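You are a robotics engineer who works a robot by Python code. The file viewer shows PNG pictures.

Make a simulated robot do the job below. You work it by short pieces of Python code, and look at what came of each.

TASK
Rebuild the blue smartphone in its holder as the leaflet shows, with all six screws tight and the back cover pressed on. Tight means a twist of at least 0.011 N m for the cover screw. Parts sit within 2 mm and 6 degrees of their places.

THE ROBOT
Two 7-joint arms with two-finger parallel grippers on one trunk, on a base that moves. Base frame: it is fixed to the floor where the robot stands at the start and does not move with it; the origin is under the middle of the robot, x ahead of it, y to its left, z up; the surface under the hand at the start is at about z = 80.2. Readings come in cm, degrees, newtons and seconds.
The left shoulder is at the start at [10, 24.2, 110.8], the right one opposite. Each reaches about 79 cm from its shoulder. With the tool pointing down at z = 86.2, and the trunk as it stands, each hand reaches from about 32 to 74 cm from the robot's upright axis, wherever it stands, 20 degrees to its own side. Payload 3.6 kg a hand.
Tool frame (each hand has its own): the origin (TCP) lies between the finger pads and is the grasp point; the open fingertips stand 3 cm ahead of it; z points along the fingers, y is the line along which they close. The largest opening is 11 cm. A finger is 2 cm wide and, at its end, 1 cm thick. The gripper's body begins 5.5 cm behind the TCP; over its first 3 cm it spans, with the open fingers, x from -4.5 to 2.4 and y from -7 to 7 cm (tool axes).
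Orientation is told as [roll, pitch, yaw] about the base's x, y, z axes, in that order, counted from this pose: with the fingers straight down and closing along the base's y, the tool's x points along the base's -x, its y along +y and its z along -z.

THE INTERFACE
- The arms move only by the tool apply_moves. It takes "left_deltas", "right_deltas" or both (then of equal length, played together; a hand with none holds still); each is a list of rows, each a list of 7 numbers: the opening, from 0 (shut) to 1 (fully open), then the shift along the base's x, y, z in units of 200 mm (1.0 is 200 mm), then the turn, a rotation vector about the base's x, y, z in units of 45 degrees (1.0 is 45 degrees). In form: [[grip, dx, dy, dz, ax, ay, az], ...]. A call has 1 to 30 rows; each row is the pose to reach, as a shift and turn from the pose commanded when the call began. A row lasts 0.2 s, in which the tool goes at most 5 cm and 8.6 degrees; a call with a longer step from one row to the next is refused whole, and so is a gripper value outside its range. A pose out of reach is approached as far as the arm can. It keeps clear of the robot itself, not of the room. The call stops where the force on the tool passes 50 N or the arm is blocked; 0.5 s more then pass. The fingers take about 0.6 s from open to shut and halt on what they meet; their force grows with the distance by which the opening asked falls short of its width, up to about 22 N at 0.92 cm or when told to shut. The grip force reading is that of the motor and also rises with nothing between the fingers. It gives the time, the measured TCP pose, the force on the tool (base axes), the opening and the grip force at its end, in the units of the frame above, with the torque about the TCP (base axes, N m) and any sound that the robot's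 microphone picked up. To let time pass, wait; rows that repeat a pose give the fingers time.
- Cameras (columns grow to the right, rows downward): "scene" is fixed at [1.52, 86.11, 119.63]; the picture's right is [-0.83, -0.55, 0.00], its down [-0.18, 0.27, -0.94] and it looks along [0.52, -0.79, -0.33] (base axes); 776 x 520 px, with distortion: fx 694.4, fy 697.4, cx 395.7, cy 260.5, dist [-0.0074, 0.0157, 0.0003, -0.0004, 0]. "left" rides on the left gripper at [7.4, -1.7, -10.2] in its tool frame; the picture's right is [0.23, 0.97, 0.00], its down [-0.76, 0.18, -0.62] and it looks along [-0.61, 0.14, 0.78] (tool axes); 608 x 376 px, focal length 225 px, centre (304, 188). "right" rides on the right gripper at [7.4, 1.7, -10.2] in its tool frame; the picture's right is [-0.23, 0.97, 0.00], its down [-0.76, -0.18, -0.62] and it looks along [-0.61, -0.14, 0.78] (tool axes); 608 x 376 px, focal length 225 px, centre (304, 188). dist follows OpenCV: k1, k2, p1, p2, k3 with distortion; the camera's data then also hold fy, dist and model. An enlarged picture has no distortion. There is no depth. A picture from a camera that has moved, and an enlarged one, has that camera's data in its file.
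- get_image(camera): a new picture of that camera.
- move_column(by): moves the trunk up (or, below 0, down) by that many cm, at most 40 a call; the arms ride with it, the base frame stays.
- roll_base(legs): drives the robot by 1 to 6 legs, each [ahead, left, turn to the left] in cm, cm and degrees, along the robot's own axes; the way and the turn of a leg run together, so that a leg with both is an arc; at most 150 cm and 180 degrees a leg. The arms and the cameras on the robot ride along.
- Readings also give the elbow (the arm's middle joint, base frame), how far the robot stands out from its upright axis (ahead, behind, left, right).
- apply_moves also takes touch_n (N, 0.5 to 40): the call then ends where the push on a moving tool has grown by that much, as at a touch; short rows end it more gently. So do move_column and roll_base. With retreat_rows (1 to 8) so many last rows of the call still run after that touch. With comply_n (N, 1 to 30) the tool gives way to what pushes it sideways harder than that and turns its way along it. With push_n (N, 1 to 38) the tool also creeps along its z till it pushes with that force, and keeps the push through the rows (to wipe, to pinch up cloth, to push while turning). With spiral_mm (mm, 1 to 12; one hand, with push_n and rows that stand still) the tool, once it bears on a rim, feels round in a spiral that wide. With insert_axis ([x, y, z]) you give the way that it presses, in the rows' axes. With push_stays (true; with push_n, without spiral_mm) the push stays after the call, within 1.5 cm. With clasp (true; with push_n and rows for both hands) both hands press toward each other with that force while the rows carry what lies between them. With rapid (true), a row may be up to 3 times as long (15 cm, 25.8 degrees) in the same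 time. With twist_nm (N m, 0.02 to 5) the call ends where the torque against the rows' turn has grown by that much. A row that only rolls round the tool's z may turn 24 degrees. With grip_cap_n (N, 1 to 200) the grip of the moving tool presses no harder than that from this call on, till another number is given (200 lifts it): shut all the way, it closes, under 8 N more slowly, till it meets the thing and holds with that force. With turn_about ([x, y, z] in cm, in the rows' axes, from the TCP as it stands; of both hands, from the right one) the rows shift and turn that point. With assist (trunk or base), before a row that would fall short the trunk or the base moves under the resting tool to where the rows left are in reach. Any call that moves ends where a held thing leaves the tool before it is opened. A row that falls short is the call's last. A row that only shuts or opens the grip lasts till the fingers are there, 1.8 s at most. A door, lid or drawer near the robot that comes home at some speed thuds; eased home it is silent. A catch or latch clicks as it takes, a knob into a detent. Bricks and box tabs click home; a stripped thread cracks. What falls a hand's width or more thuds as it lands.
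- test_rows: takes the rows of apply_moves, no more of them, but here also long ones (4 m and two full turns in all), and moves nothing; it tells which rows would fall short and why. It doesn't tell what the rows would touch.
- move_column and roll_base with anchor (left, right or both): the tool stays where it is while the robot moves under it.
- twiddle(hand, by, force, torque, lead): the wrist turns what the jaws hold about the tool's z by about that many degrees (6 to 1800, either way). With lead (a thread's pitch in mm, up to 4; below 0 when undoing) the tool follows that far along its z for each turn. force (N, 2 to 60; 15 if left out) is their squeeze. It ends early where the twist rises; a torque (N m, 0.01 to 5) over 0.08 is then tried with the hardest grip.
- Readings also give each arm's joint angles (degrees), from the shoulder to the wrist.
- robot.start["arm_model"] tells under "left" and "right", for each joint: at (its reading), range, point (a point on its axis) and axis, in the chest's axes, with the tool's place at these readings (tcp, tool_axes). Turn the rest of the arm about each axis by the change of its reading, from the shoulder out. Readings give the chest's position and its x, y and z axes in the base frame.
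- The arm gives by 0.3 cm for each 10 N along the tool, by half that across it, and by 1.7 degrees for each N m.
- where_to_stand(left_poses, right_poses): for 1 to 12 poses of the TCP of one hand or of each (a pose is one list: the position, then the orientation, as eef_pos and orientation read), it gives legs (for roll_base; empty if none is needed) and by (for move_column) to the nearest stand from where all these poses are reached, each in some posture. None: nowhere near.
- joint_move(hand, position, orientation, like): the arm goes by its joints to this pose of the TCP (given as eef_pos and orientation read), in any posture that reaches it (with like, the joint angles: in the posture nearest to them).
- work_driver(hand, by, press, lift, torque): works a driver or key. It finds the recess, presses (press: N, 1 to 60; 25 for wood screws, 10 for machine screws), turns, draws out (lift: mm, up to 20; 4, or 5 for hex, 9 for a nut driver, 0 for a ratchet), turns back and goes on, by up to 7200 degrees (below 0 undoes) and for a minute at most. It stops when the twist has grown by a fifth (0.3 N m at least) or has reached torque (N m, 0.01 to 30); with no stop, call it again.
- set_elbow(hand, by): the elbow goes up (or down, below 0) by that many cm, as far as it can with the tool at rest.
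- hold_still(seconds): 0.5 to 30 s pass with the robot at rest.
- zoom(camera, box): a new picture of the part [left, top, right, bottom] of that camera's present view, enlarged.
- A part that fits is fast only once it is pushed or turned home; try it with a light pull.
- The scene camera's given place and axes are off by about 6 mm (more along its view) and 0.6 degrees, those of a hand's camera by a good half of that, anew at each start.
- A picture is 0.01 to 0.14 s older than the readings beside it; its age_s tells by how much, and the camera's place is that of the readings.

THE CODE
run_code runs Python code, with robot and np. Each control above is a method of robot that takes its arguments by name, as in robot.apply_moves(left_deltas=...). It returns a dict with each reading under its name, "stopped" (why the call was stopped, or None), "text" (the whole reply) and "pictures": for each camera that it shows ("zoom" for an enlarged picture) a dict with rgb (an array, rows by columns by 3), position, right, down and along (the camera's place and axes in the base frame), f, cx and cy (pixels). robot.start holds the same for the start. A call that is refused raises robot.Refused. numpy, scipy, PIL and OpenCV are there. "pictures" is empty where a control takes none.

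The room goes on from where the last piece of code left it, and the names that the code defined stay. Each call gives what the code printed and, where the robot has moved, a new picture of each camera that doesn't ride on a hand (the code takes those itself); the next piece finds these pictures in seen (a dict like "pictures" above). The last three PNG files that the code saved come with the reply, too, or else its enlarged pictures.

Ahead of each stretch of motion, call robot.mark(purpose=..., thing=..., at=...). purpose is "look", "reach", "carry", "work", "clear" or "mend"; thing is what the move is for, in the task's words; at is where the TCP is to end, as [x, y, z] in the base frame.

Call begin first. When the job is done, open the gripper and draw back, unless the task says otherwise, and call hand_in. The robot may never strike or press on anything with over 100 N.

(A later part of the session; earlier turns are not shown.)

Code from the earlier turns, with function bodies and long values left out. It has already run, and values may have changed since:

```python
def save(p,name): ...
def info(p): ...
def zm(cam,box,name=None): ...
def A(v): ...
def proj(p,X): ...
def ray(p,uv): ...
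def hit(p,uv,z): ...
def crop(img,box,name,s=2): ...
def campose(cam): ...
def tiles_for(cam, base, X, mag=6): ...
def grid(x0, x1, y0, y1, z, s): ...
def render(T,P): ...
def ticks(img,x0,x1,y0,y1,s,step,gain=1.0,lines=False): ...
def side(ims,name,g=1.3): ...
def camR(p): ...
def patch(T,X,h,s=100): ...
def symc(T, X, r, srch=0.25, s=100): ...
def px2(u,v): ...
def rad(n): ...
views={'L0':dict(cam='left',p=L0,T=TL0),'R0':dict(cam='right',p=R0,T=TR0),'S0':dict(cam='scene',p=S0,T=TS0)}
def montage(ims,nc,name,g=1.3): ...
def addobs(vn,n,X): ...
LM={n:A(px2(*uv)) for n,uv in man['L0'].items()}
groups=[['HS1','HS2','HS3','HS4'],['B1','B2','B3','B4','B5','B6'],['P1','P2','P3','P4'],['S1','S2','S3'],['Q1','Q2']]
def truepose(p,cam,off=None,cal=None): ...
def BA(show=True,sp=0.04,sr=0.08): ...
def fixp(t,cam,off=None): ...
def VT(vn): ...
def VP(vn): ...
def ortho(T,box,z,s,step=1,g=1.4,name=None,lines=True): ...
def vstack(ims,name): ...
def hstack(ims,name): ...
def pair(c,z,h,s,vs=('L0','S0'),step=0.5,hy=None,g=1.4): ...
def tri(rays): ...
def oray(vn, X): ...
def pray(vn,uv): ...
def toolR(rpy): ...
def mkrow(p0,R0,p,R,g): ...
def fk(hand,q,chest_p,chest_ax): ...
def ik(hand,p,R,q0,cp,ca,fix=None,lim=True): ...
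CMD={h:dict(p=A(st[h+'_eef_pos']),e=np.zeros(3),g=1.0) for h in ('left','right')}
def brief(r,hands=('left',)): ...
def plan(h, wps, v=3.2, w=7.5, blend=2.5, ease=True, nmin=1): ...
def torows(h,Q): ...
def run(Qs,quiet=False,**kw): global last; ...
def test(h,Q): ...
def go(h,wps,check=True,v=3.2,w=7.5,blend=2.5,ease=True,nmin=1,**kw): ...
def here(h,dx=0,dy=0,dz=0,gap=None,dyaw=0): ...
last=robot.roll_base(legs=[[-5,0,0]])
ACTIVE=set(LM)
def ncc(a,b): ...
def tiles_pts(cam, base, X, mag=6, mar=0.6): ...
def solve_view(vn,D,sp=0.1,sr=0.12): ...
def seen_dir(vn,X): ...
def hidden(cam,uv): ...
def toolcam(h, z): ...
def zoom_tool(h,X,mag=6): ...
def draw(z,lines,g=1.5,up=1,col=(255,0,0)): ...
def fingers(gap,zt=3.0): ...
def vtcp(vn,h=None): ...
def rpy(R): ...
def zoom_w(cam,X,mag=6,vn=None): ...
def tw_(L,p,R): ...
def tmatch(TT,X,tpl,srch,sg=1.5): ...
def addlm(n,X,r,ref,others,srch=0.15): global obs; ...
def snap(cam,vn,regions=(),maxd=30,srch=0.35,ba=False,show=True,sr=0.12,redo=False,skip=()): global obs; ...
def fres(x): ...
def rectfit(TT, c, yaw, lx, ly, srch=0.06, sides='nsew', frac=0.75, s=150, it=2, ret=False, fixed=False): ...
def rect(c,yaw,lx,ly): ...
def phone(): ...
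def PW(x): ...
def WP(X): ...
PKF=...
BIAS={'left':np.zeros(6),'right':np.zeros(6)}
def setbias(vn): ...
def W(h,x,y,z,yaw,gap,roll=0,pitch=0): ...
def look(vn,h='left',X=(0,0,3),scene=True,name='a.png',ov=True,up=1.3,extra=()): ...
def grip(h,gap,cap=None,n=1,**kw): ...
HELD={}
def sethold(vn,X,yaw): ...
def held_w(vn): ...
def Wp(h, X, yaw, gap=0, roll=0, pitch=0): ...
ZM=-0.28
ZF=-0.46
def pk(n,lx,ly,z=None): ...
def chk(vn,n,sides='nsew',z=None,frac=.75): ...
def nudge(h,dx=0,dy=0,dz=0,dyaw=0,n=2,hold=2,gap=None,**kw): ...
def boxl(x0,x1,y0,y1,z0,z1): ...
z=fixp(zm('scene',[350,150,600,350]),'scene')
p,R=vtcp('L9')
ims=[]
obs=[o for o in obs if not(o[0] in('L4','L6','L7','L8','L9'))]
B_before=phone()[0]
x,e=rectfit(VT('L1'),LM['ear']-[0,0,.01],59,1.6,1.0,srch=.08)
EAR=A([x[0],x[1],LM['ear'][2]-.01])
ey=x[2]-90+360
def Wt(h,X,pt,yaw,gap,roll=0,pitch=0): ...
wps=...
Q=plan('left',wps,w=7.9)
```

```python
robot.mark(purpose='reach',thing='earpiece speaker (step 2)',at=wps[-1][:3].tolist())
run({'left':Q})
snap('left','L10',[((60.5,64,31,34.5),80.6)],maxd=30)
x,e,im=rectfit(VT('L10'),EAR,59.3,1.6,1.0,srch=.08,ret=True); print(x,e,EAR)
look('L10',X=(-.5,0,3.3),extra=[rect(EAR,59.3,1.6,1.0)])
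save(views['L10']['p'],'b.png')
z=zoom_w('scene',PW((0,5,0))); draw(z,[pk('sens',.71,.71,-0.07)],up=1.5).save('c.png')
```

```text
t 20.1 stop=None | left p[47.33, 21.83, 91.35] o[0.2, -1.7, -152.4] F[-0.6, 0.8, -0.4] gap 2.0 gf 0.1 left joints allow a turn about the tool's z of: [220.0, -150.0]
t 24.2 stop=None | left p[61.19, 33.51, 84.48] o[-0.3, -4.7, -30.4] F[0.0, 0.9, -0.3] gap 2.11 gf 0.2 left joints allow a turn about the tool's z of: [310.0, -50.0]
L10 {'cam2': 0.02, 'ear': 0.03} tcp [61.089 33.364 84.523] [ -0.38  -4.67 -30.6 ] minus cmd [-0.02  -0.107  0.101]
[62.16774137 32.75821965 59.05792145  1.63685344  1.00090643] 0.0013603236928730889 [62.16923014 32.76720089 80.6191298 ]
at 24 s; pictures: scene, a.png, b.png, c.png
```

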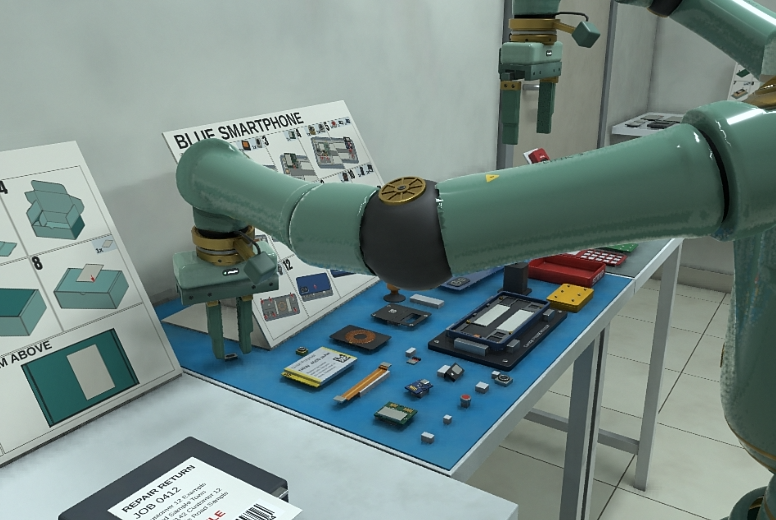

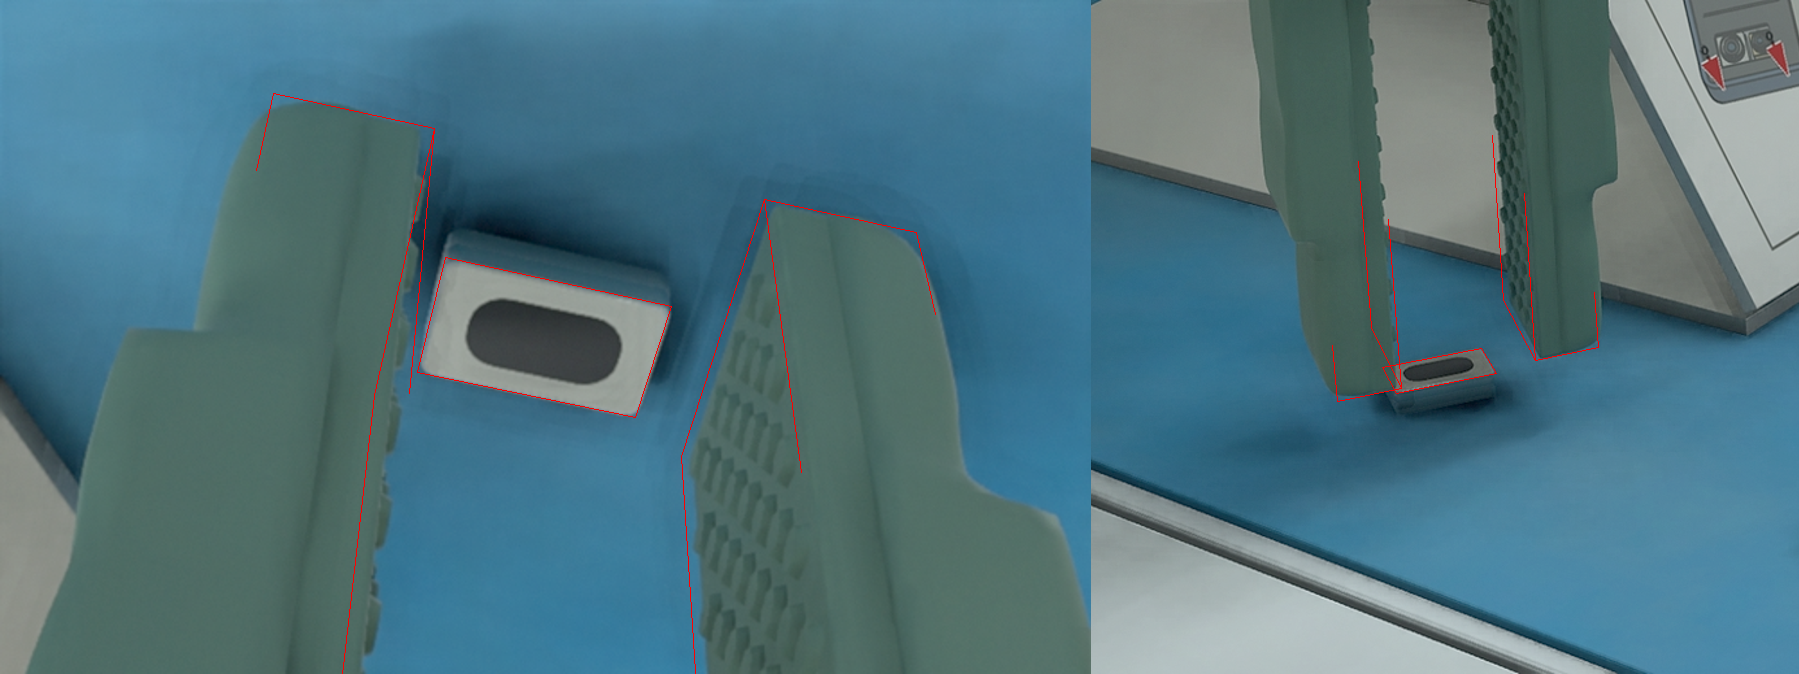

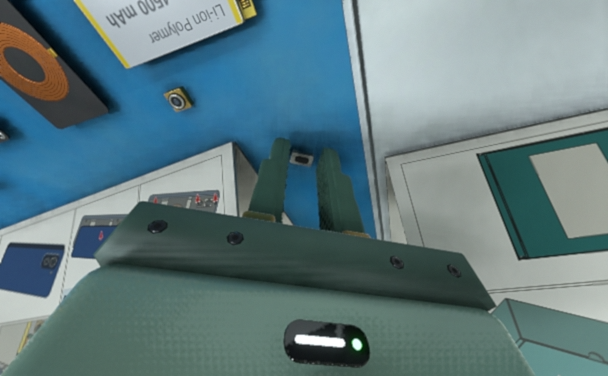

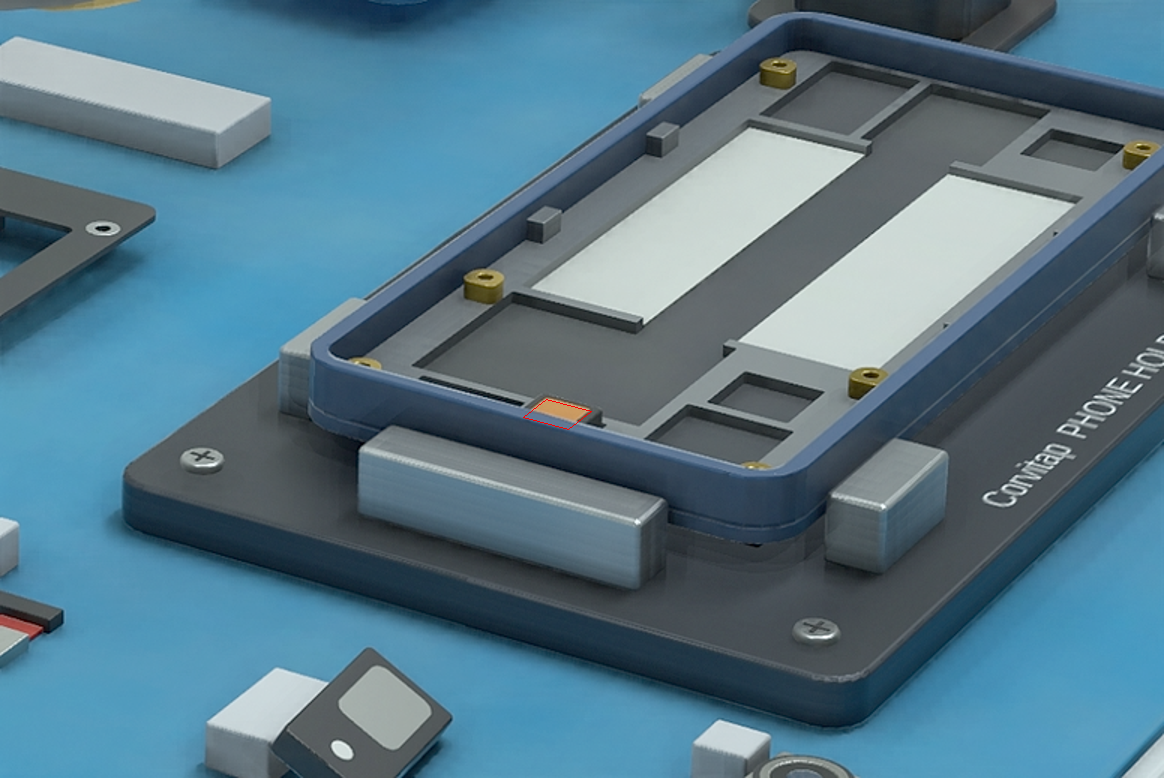

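```python
print(setbias('L10')); EAR=A([x[0],x[1],EAR[2]]); ey=x[2]-90+360
go('left',[Wt('left',EAR,(-1.1,-0.02,2.93),ey,2.15,pitch=-4.7)],v=0.45,check=False)
snap('left','L11',[((60.5,64,31,34.5),80.6)],maxd=30)
x,e=rectfit(VT('L11'),EAR,59.3,1.6,1.0,srch=.08,sides='sew',fixed=True); print(x,e,EAR)
p,R=vtcp('L11'); print(R.T@(A([x[0],x[1],EAR[2]])-p))
look('L11',X=(-.5,0,3.0),extra=[rect(EAR,59.3,1.6,1.0)])
```

```text
[ 0.01964449  0.10690037 -0.10110018  0.28445528 -0.39225451 -0.10189272]
t 25.7 stop=None | left p[61.05, 33.77, 83.45] o[0.1, -4.9, -31.0] F[0.4, 0.9, 0.4] gap 2.11 gf 0.1 left joints allow a turn about the tool's z of: [310.0, -50.0]
L11 {'batH': 0.08, 'cam2': 0.09, 'ear': 0.14} tcp [61.021 33.695 83.471] [ -0.    -4.93 -31.12] minus cmd [-0.03   0.126  0.123]
[62.21773914 32.82119459 59.12210668  1.6         1.00001663] 0.0024058749830847548 [62.16774137 32.75821965 80.6191298 ]
[-1.22553263 -0.13003932  2.96834206]
at 26 s; pictures: scene, a.png
```

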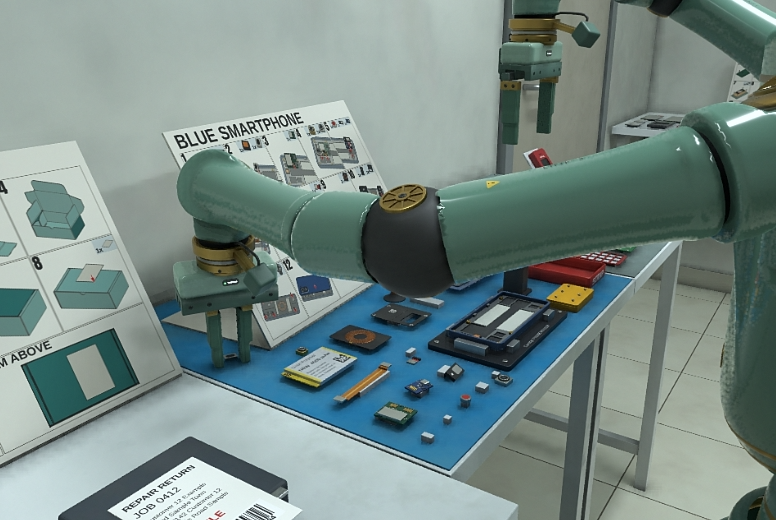

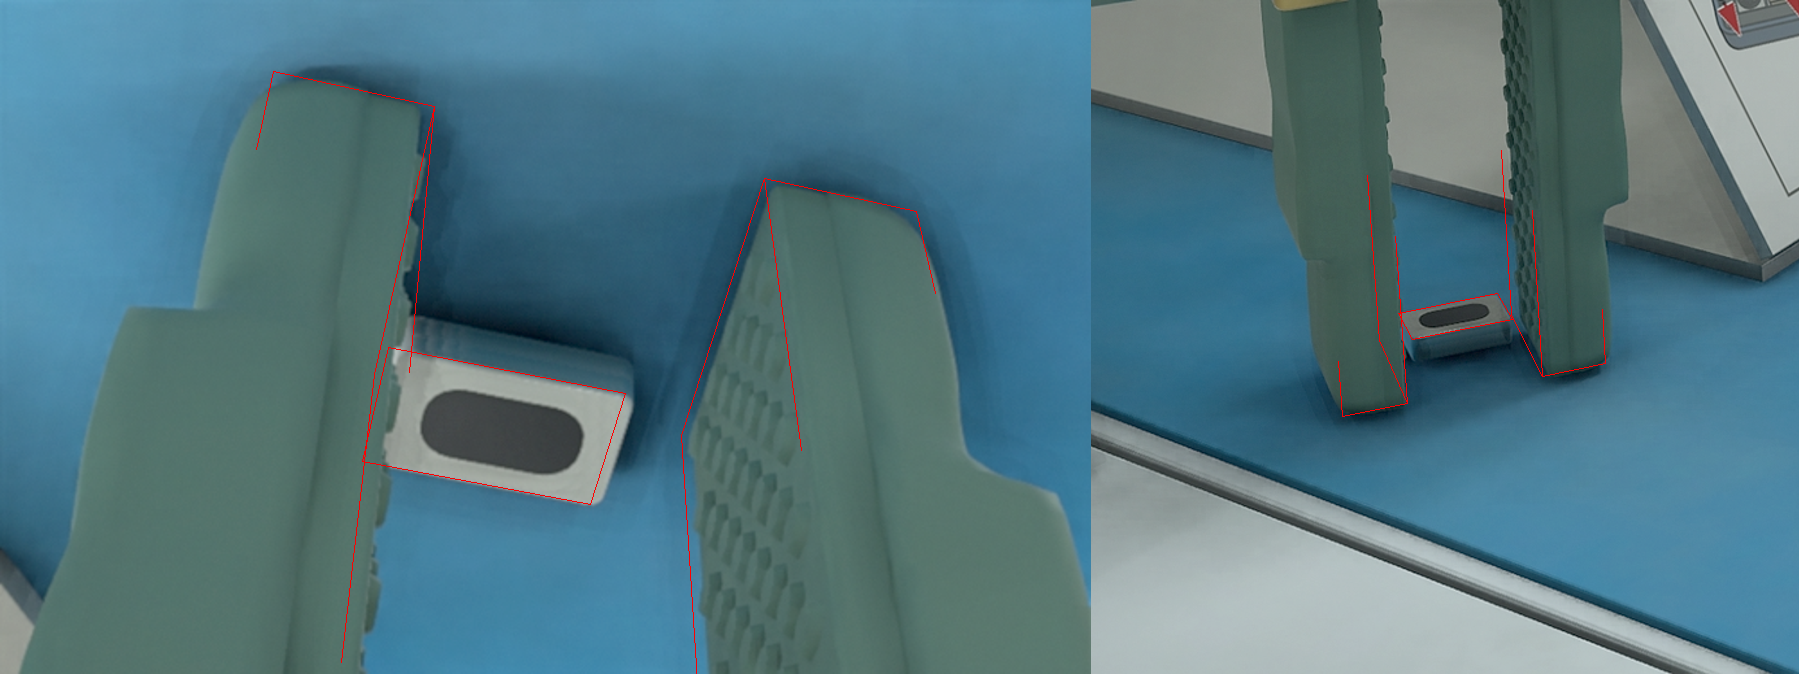

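```python
nudge('left',0.05,-0.14,-0.035,n=1,hold=2)
snap('left','L12',[((60.5,64,31,34.5),80.6)],maxd=30)
x,e=rectfit(VT('L12'),EAR,59.3,1.1,0.52,srch=.08,frac=.45); print(x,e,EAR)
p,R=vtcp('L12'); print(R.T@(A([x[0],x[1],EAR[2]])-p))
look('L12',X=(-.5,0,3.0),extra=[rect(EAR,59.3,1.6,1.0)])
```

```text
t 26.4 stop=None | left p[61.2, 33.56, 83.26] o[0.1, -4.9, -31.0] F[-0.4, 0.8, 0.1] gap 2.11 gf 0.1 left joints allow a turn about the tool's z of: [310.0, -50.0]
L12 {'batH': 0.05, 'cam2': 0.07, 'ear': 0.05} tcp [61.107 33.533 83.384] [ -0.05  -4.91 -31.15] minus cmd [0.006 0.104 0.071]
[62.20792014 32.78949781 59.0338201   1.08285901  0.58716724] 0.0005805105215299089 [62.16774137 32.75821965 80.6191298 ]
[-1.08511509 -0.06472356  2.86837164]
at 26 s; pictures: scene, a.png
```

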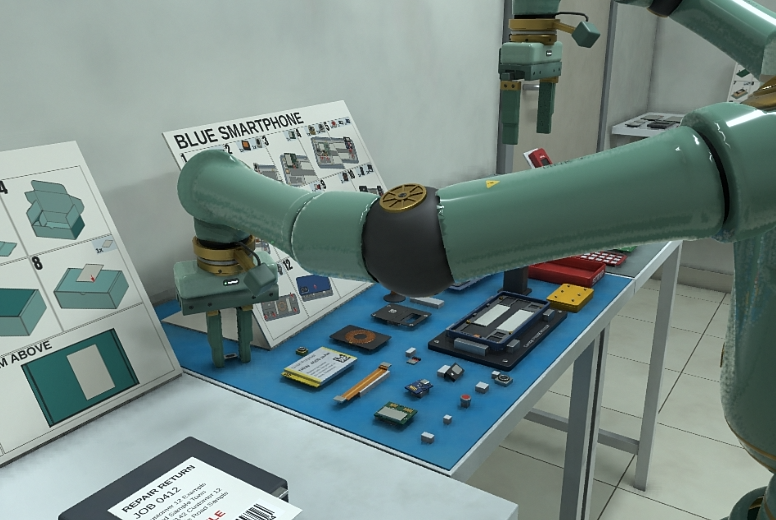

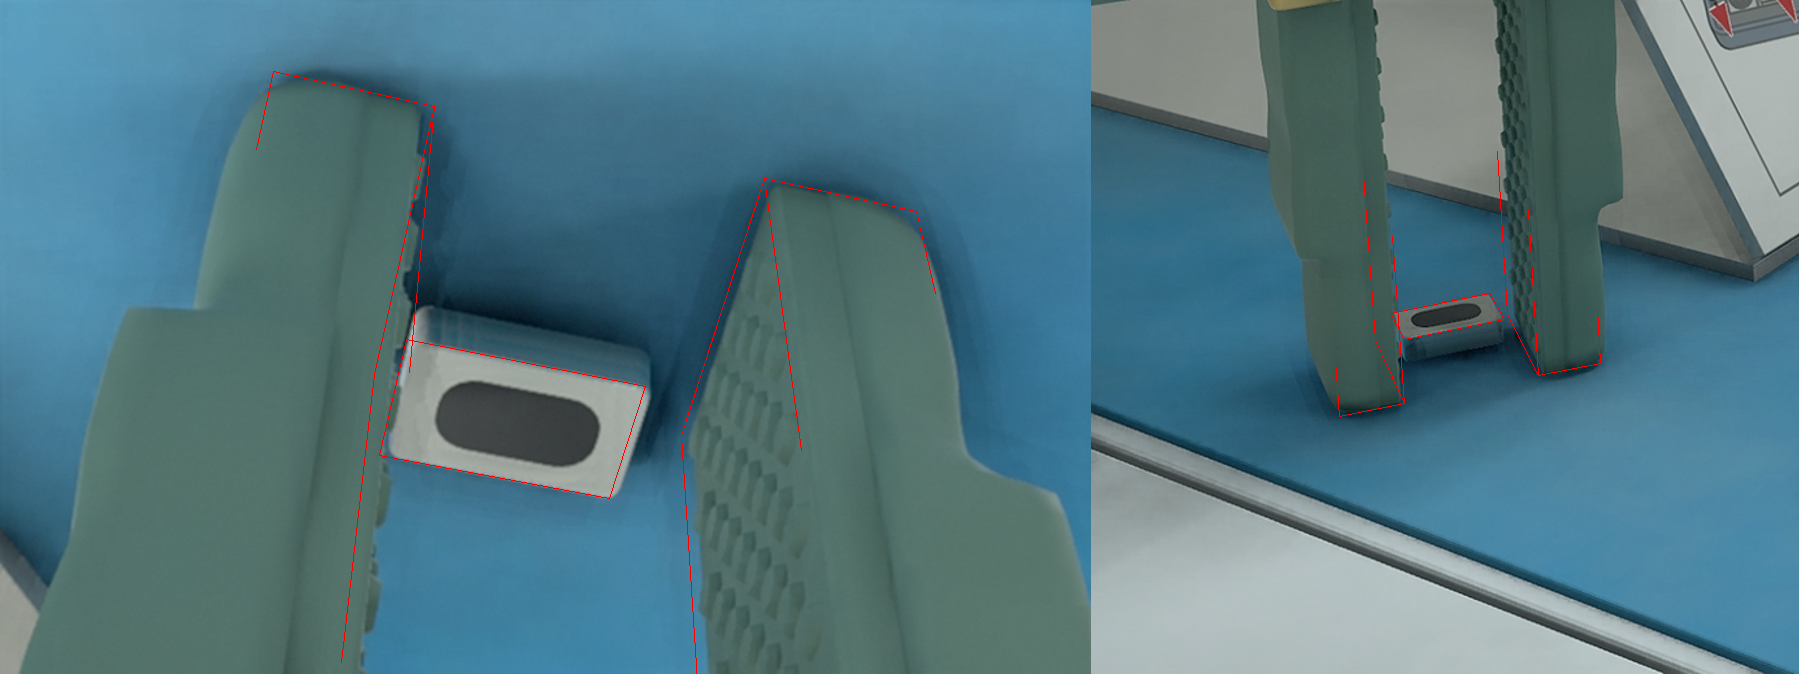

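```python
nudge('left',0.0,-0.03,0.06,n=1,hold=0,gap=0,grip_cap_n=4)
snap('left','L13',[((60.5,64,31,34.5),80.6)],maxd=30)
x,e=rectfit(VT('L13'),EAR,59.3,1.083,0.587,srch=.1,frac=.45); print(x,e,EAR)
p,R=vtcp('L13'); print(R.T@(A([x[0],x[1],EAR[2]])-p))
look('L13',X=(-.5,0,3.0),extra=[rect((x[0],x[1],EAR[2]),x[2],1.6,1.0)])
```

```text
t 27.2 stop=None | left p[61.07, 33.51, 83.34] o[0.1, -4.9, -31.0] F[-0.2, 0.2, 0.0] gap 1.58 gf 3.4 left joints allow a turn about the tool's z of: [310.0, -50.0]
L13 {'batH': 0.03, 'cam2': 0.14, 'ear': 0.23} tcp [61.032 33.449 83.434] [ -0.09  -4.82 -31.03] minus cmd [-0.069  0.049  0.061]
[62.21925105 32.7504557  58.57182082  1.04506518  0.58894326] 0.0015557385465810591 [62.16774137 32.75821965 80.6191298 ]
[-1.13571644  0.01806232  2.92019263]
at 27 s; pictures: scene, a.png
```

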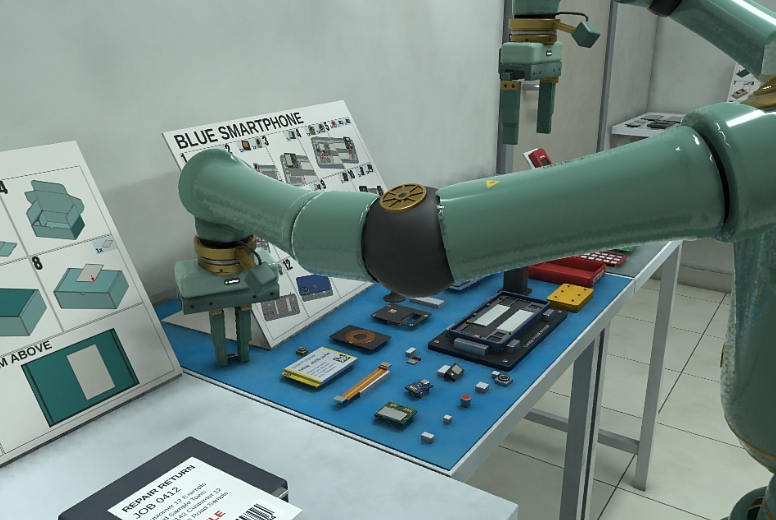

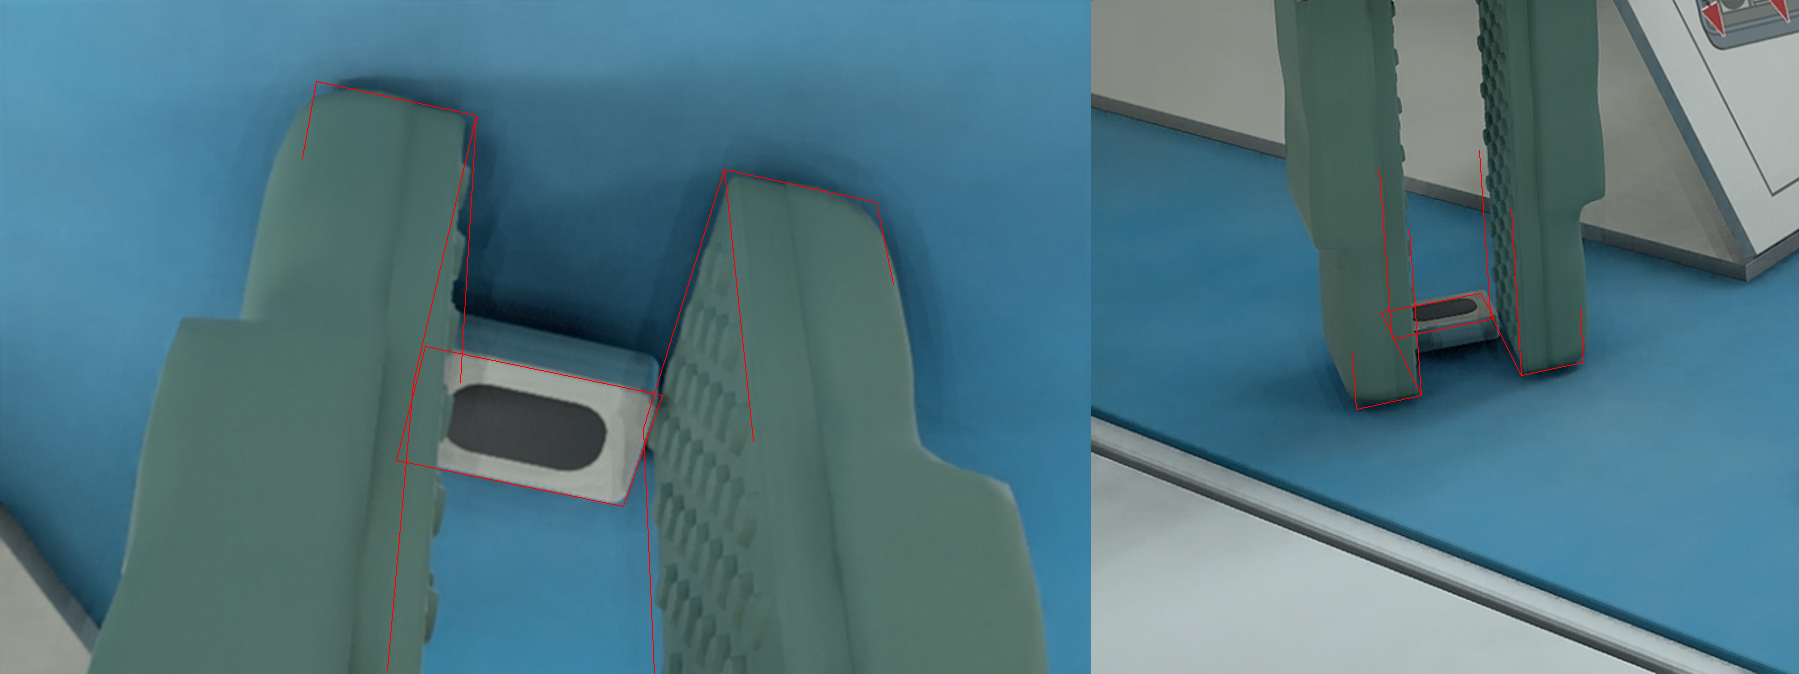

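```python
HELD['left']=dict(pt=A([-1.136,-0.005,2.92]),dyaw=-90.05); ACTIVE.discard('ear')
def spread(h,Q,i0=0,i1=None,ramp=2):
    # spread the turn evenly over rows i0..i1
    i1=i1 or len(Q); n=i1-i0; vel=np.minimum(1,np.minimum((np.arange(n)+1)/ramp,(n-np.arange(n))/ramp)); u=np.concatenate([np.zeros(i0),np.cumsum(vel)/vel.sum(),np.ones(len(Q)-i1)])
    Q=Q.copy(); Q[:,3:6]=CMD[h]['e']+(Q[-1,3:6]-CMD[h]['e'])*u[:,None]; return Q
BIAS['left']=A([0.11,0.05,-0.03,-0.1,-0.06,0.15])
tgt=PW((*PKF['ear'],ZF+0.40))
end=Wp('left',tgt+[0,0,1.0],phone()[2],pitch=-4.85)
robot.mark(purpose='carry',thing='earpiece speaker (step 2)',at=(end[:3]-[0,0,1]).tolist())
Q=plan('left',[here('left',dx=-0.7,dy=0.4,dz=4),np.r_[50,24,89.5,end[3:]],np.r_[end[:3]+[0,0,2.5],end[3:]],end],w=1000,nmin=30,blend=3); Q=spread('left',Q,ramp=2)
print(len(Q),np.abs(np.diff(Q[:,5])).max(),test('left',Q)); print(np.round(Q[[0,1,2,3,4,6,8,10,-5,-3,-2,-1]],1))
```

```text
30 8.240423796577375 every row is in reach
[[ 6.100e+01  3.340e+01  8.390e+01  3.000e-01 -5.100e+00  3.248e+02
   0.000e+00]
 [ 6.080e+01  3.350e+01  8.490e+01  3.000e-01 -5.100e+00  3.166e+02
   0.000e+00]
 [ 6.060e+01  3.360e+01  8.610e+01  3.000e-01 -5.100e+00  3.084e+02
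   0.000e+00]
 [ 5.990e+01  3.320e+01  8.700e+01  2.000e-01 -5.100e+00  3.001e+02
   0.000e+00]
 [ 5.900e+01  3.250e+01  8.760e+01  2.000e-01 -5.100e+00  2.919e+02
   0.000e+00]
 [ 5.720e+01  3.080e+01  8.800e+01  2.000e-01 -5.100e+00  2.754e+02
   0.000e+00]
 [ 5.540e+01  2.910e+01  8.840e+01  2.000e-01 -5.000e+00  2.589e+02
   0.000e+00]
 [ 5.360e+01  2.740e+01  8.880e+01  1.000e-01 -5.000e+00  2.424e+02
   0.000e+00]
 [ 4.040e+01  1.400e+01  8.860e+01 -1.000e-01 -4.900e+00  1.188e+02
   0.000e+00]
 [ 3.930e+01  1.290e+01  8.720e+01 -1.000e-01 -4.900e+00  1.023e+02
   0.000e+00]
 [ 3.930e+01  1.290e+01  8.650e+01 -1.000e-01 -4.900e+00  9.410e+01
   0.000e+00]
 [ 3.930e+01  1.290e+01  8.610e+01 -1.000e-01 -4.900e+00  9.000e+01
   0.000e+00]]
at 27 s; pictures: scene
```

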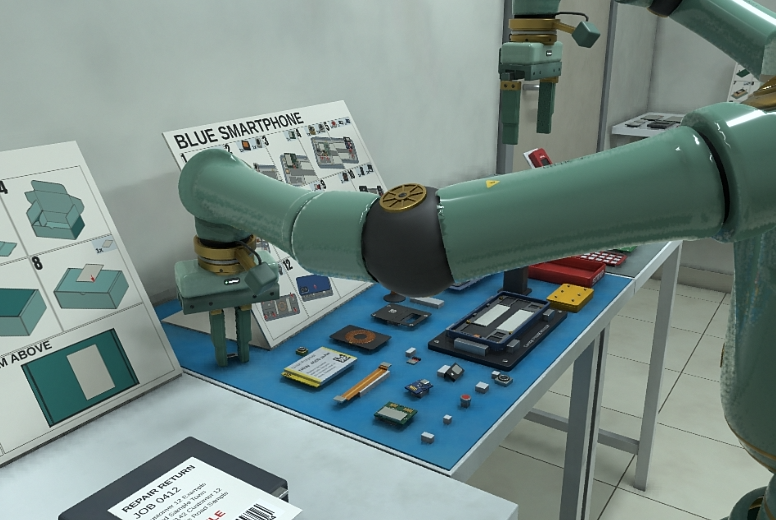

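```python
run({'left':Q})
PHB=((33.5,41.7,9,15.4),82.2)
snap('left','L14',[PHB],maxd=25)
X,yw=held_w('L14'); print(WP(X),yw); chk('L14','cam2'); chk('L14','cam1');
x,e=rectfit(VT('L14'),X,0,1.083,0.587,srch=.06,frac=.45,sides='sew'); print(WP((x[0],x[1],X[2])),x[2:],e)
x,e=rectfit(VT('L14'),PW((*PKF['sens'],-0.06)),0,.71,.71); print('sens',WP((x[0],x[1],X[2])),x[2:],e)
look('L14',X=(-.5,0,3.0),extra=[pk('ear',1.65,1.05),rect(X,yw,1.6,1.0)])
ortho(VT('L14'),(36.5,42,11,16),PW((0,0,0.3))[2],150,name='b.png',step=.5)
```

```text
t 33.7 stop=None | left p[39.31, 12.94, 86.13] o[-0.3, -4.8, 90.0] F[0.4, 1.2, -0.1] gap 1.58 gf 3.7 left joints allow a turn about the tool's z of: [140.0, -240.0]
L14 {'B5': 0.12, 'HS1': 0.09, 'P1': 0.07, 'P2': 0.08, 'P3': 0.03, 'P4': 0.03, 'coil': 0.05, 'spk': 0.09} tcp [39.196 12.917 86.202] [-0.34 -4.86 89.98] minus cmd [-0.108  0.039  0.072]
[1.7150895  5.69453736 0.98248653] -0.06884165923221985
L14 cam2 nsew off mm [ 0.13 -0.04] [-0.322  1.252  1.254] 0.0002
L14 cam1 nsew off mm [ 0.17 -0.07] [-0.312  1.651  1.652] 0.0004
[1.70672563 5.68806415 0.98248653] [-0.81544831  1.083       0.58992741] 0.0003786352719976349
sens [0.09278954 5.61783005 0.98248653] [0.02365297 0.7079017  0.72454275] 0.010895340053617142
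at 34 s; pictures: scene, a.png, b.png
```

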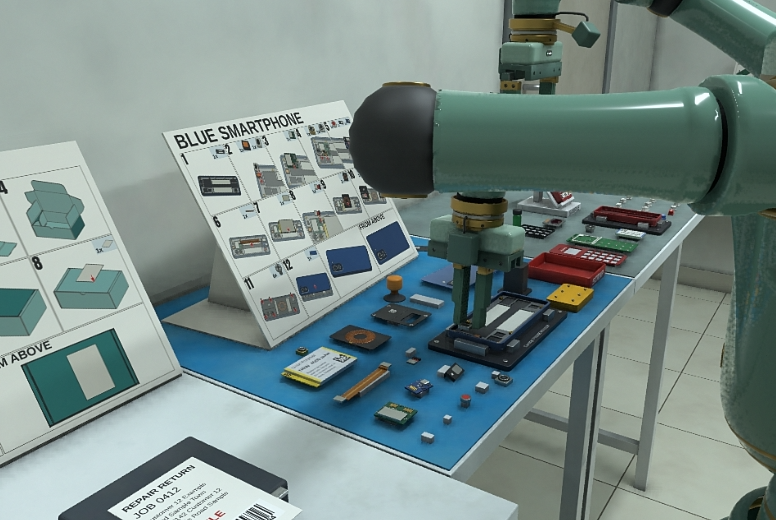

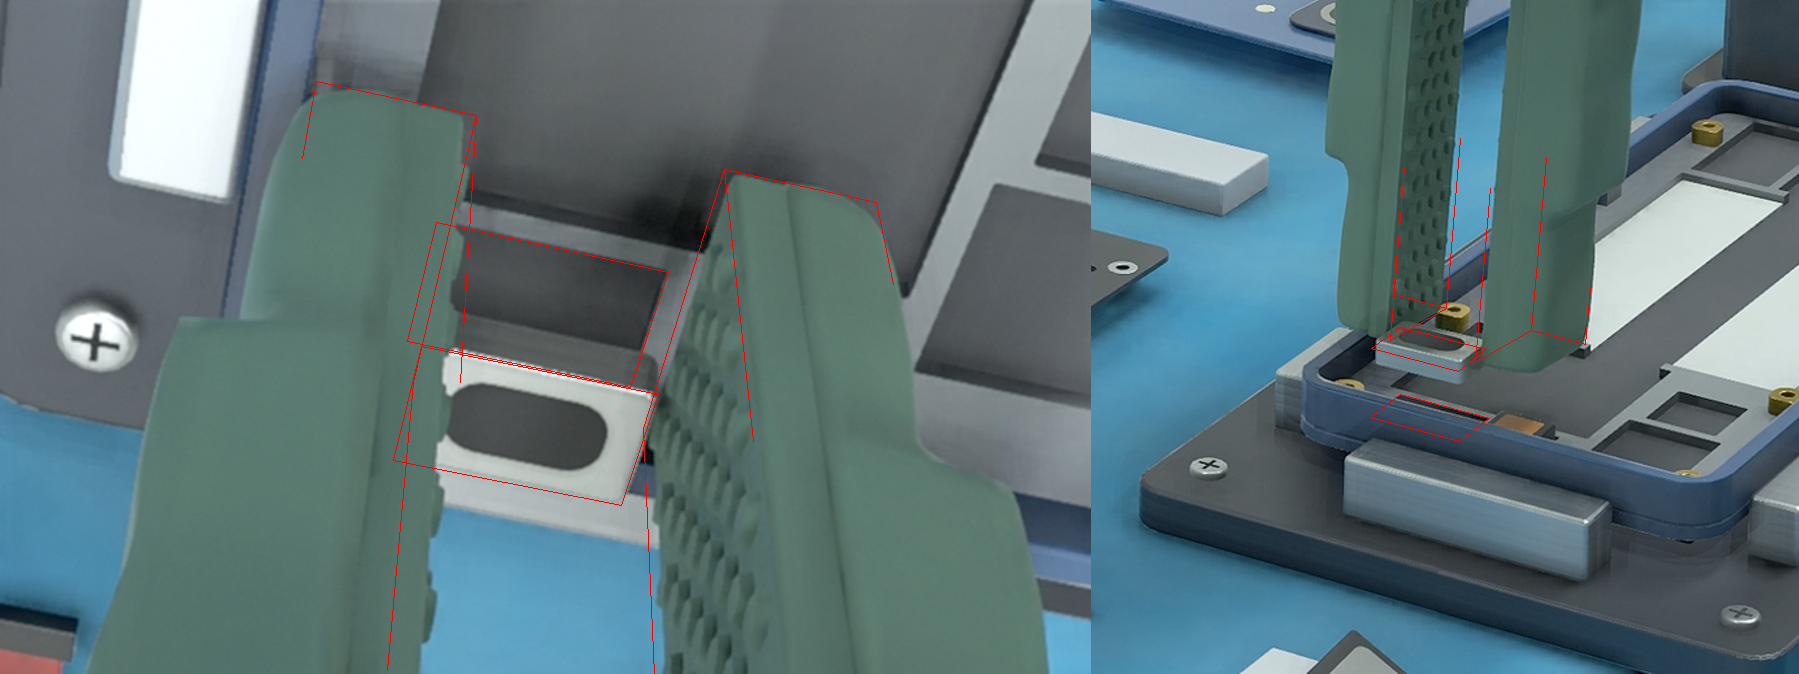

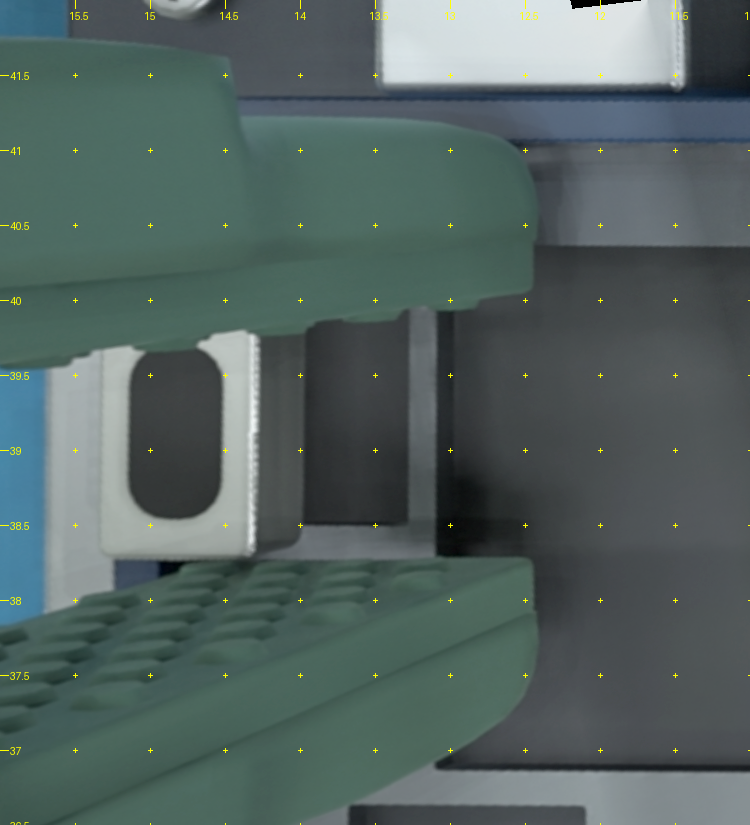

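```python
def stri(Th,oh,Ts,X,yaw,lx,ly,sh='nsew',ss='nsew',frac=.75,srch=.06,fixed=True,it=2):
    X=A(X).copy()
    for k in range(it):
        a,ea=rectfit(Th,X,yaw,lx,ly,srch=srch,frac=frac,sides=sh,fixed=fixed); b,eb=rectfit(Ts,X,yaw,lx,ly,srch=srch*1.8,frac=frac,sides=ss,fixed=fixed)
        os_=VP('S0')['position']; Y,e=tri([(oh,A([a[0],a[1],X[2]])-oh),(os_,A([b[0],b[1],X[2]])-os_)])
        d=A([a[0],a[1],X[2]])-oh; X=oh+d*(Y[2]-oh[2])/d[2]
    return X,a[2],b[2],e
zs=zoom_w('scene',X)
Y,ya,yb,e=stri(VT('L14'),VP('L14')['position'],[zs],X,0,1.083,.587,'sew','nsew',.45); print(WP(Y),ya,yb,e)
b,eb,im=rectfit([zs],PW((*PKF['sens'],-0.06)),0,.71,.71,sides='nse',ret=True,fixed=True,frac=.5); print(WP((b[0],b[1],0)),b[2:])
b,eb,im2=rectfit([zs],PW((*PKF['cam2'],ZM)),0,1.25,1.25,ret=True); print(WP((b[0],b[1],0)),b[2:])
b,eb,im3=rectfit([zs],Y,0,1.083,.587,ret=True,frac=.45); print(WP((b[0],b[1],0)),b[2:])
hstack([im,im2,im3],'a.png')
```

```text
[1.70898969 5.67948478 0.99331058] -0.8067188642967266 16.103248381636146 [0.006, 0.006]
[  0.14843768   5.54408984 -82.40613902] [0.04462238 0.71000873 0.71      ]
[ -1.89230067   3.0320048  -82.40613902] [-0.07703863  1.25613496  1.24655939]
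[  1.71294933   5.67642867 -82.40613902] [0.8845477  1.10938738 0.51456462]
at 34 s; pictures: a.png
```

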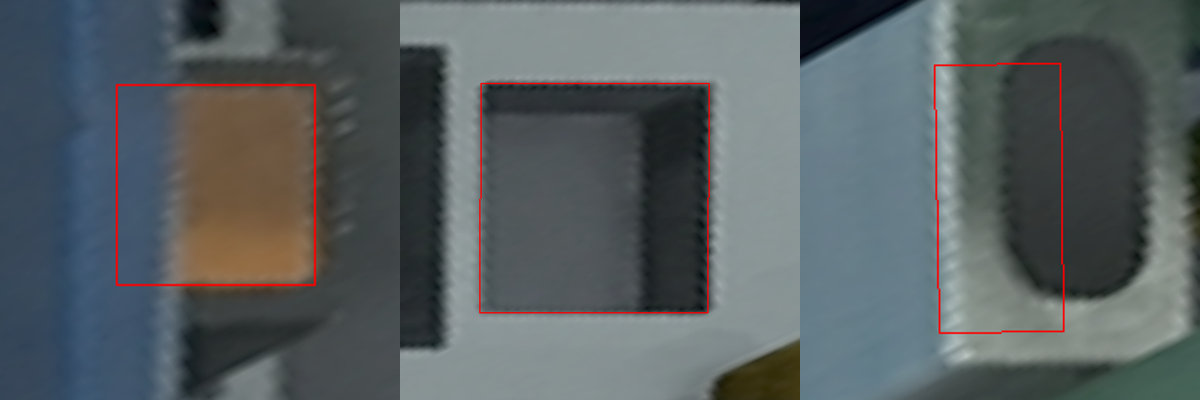

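```python
def crop_draw(z,L,X,half,up,g=1.5):
    u,v=proj(z,A(X)); im=draw(z,L,g=g,up=up); return np.asarray(im.crop((int((u-half[0])*up),int((v-half[1])*up),int((u+half[0])*up),int((v+half[1])*up))))
p,R=vtcp('L14'); X,yw=held_w('L14')
o=VP('L14')['position']; X2=o+(X-o)*(X[2]+0.125-o[2])/(X[2]-o[2])
a=crop_draw(zs,[],X,(100,80),4.5); b=crop_draw(zs,tw_(fingers(1.58+.16),p,R)+[rect(X2,0,1.6,1.0),rect(X2-[0,0,.4],0,1.6,1.0)],X,(100,80),4.5)
hstack([a,b],'a.png'); print(R.T@(X2-p))
```

```text
[-1.04798185 -0.02313309  2.78717345]
at 34 s; pictures: a.png
```

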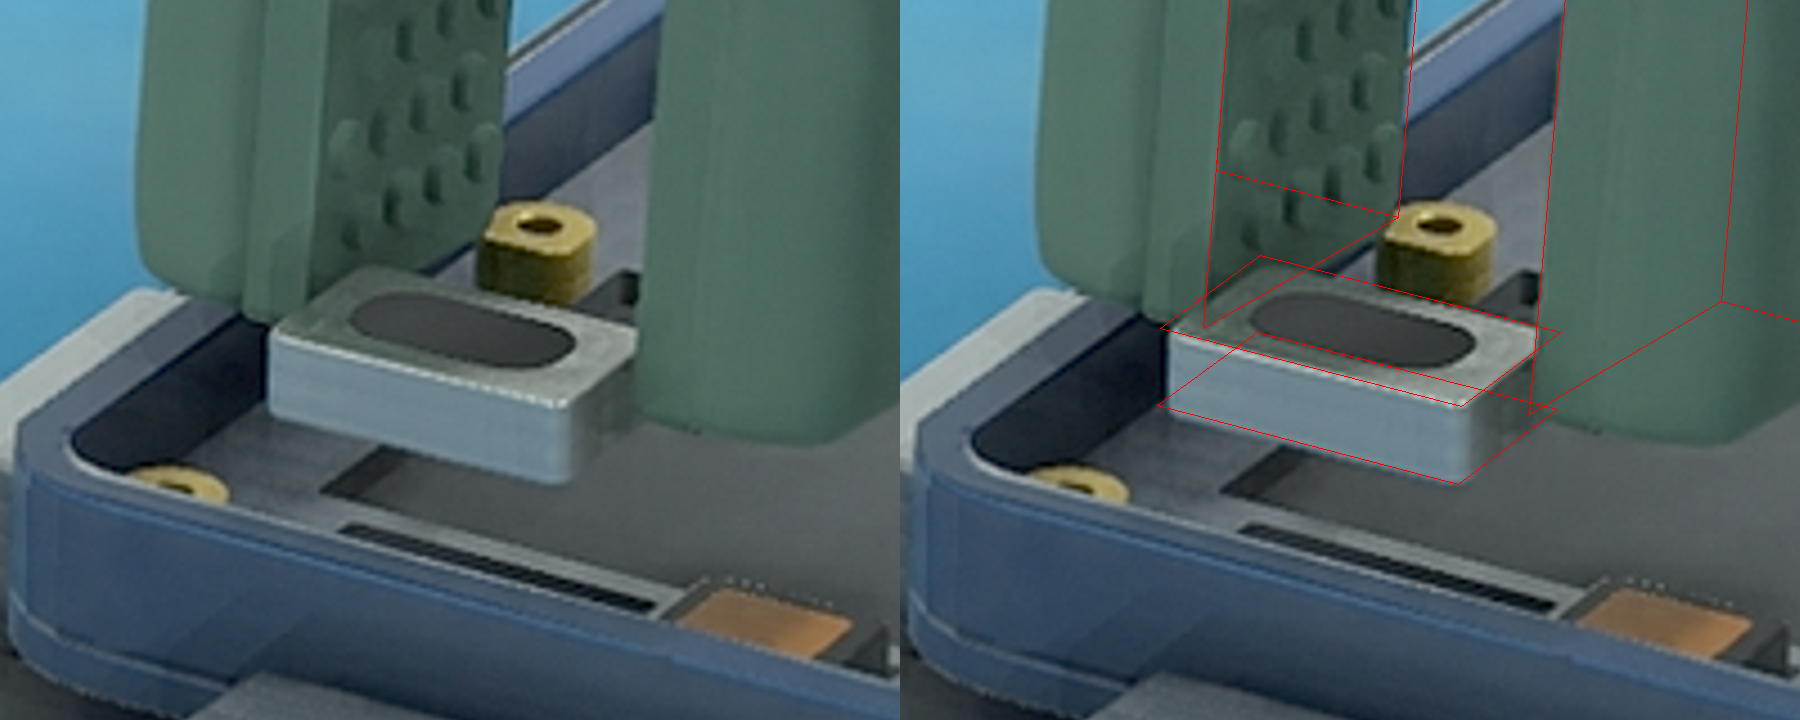

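```python
o=VP('L14')['position']; X0=PW((1.707,5.688,0.9825)); X2=o+(X0-o)*(X0[2]+0.112-o[2])/(X0[2]-o[2]); p,R=vtcp('L14')
HELD['left']['pt']=R.T@(X2-p); print(HELD['left'],WP(X2))
def err(vn,n,z,off=(0.012,-0.008)):
    X,yw=held_w(vn); d=PW((PKF[n][0]+off[0],PKF[n][1]+off[1],z))-X; print('to go',np.round(d,3),'yaw',round(phone()[2]-yw,2)); return d
d=err('L14','ear',0.42)
nudge('left',d[0]-.01,d[1],d[2],n=3,hold=2)
snap('left','L15',[PHB],maxd=25); chk('L15','cam2'); d=err('L15','ear',0.24)
X,yw=held_w('L15'); look('L15',X=(-.5,0,3.0),extra=[pk('ear',1.65,1.05),rect(X,yw,1.6,1.0)])
```

```text
{'pt': array([-1.05070825, -0.01321069,  2.8003804 ]), 'dyaw': -90.05} [1.72292455 5.59944509 1.0945    ]
to go [-0.011 -0.002 -0.674] yaw -0.15
t 34.8 stop=None | left p[39.37, 12.86, 85.46] o[-0.2, -4.9, 90.0] F[-0.9, 0.1, 0.9] gap 1.58 gf 3.4 left joints allow a turn about the tool's z of: [140.0, -230.0]
L15 {'B5': 0.09, 'P1': 0.02, 'P2': 0.04, 'P3': 0.0, 'P4': 0.04, 'coil': 0.03, 'spk': 0.11} tcp [39.205 12.854 85.585] [-0.28 -4.88 89.93] minus cmd [-0.078 -0.022  0.13 ]
L15 cam2 nsew off mm [ 0.18 -0.12] [-0.278  1.254  1.256] 0.0002
to go [-0.019  0.06  -0.238] yaw -0.09
at 35 s; pictures: scene, a.png
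```

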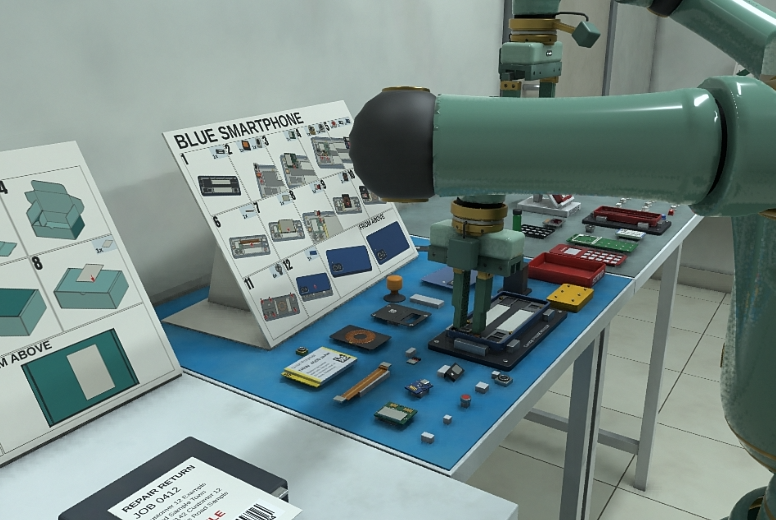

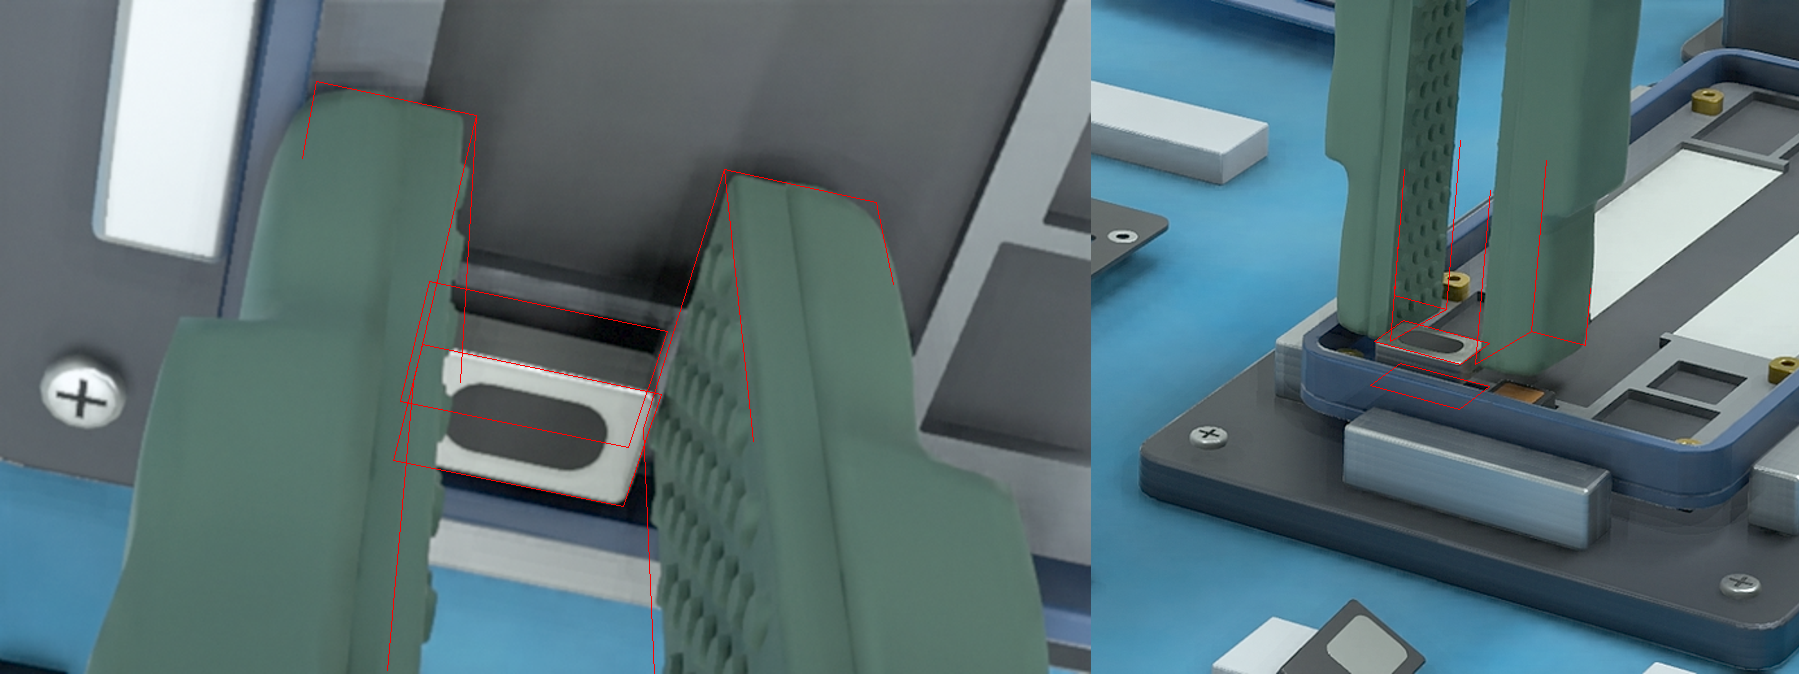

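```python
nudge('left',d[0]-.005,d[1],d[2],n=2,hold=2); print(last['left_mean force'])
snap('left','L16',[PHB],maxd=25); chk('L16','cam2'); d=err('L16','ear',0.24)
X,yw=held_w('L16'); look('L16',X=(-.5,0,3.0),extra=[pk('ear',1.65,1.05),rect(X-[0,0,.42],yw,1.6,1.0)])
```

```text
t 35.7 stop=None | left p[39.27, 12.88, 85.3] o[-0.2, -4.9, 90.1] F[0.4, -0.3, 0.1] gap 1.58 gf 3.4 left joints allow a turn about the tool's z of: [140.0, -230.0]
[-0.4, 0.1, -0.28]
L16 {'B5': 0.09, 'P1': 0.01, 'P2': 0.02, 'P3': 0.01, 'P4': 0.03, 'coil': 0.02, 'spk': 0.1} tcp [39.126 12.92  85.378] [-0.28 -4.86 89.97] minus cmd [-0.133 -0.016  0.161]
L16 cam2 nsew off mm [ 0.19 -0.12] [-0.266  1.255  1.256] 0.0003
to go [ 0.062 -0.005 -0.031] yaw -0.14
at 36 s; pictures: scene, a.png
```

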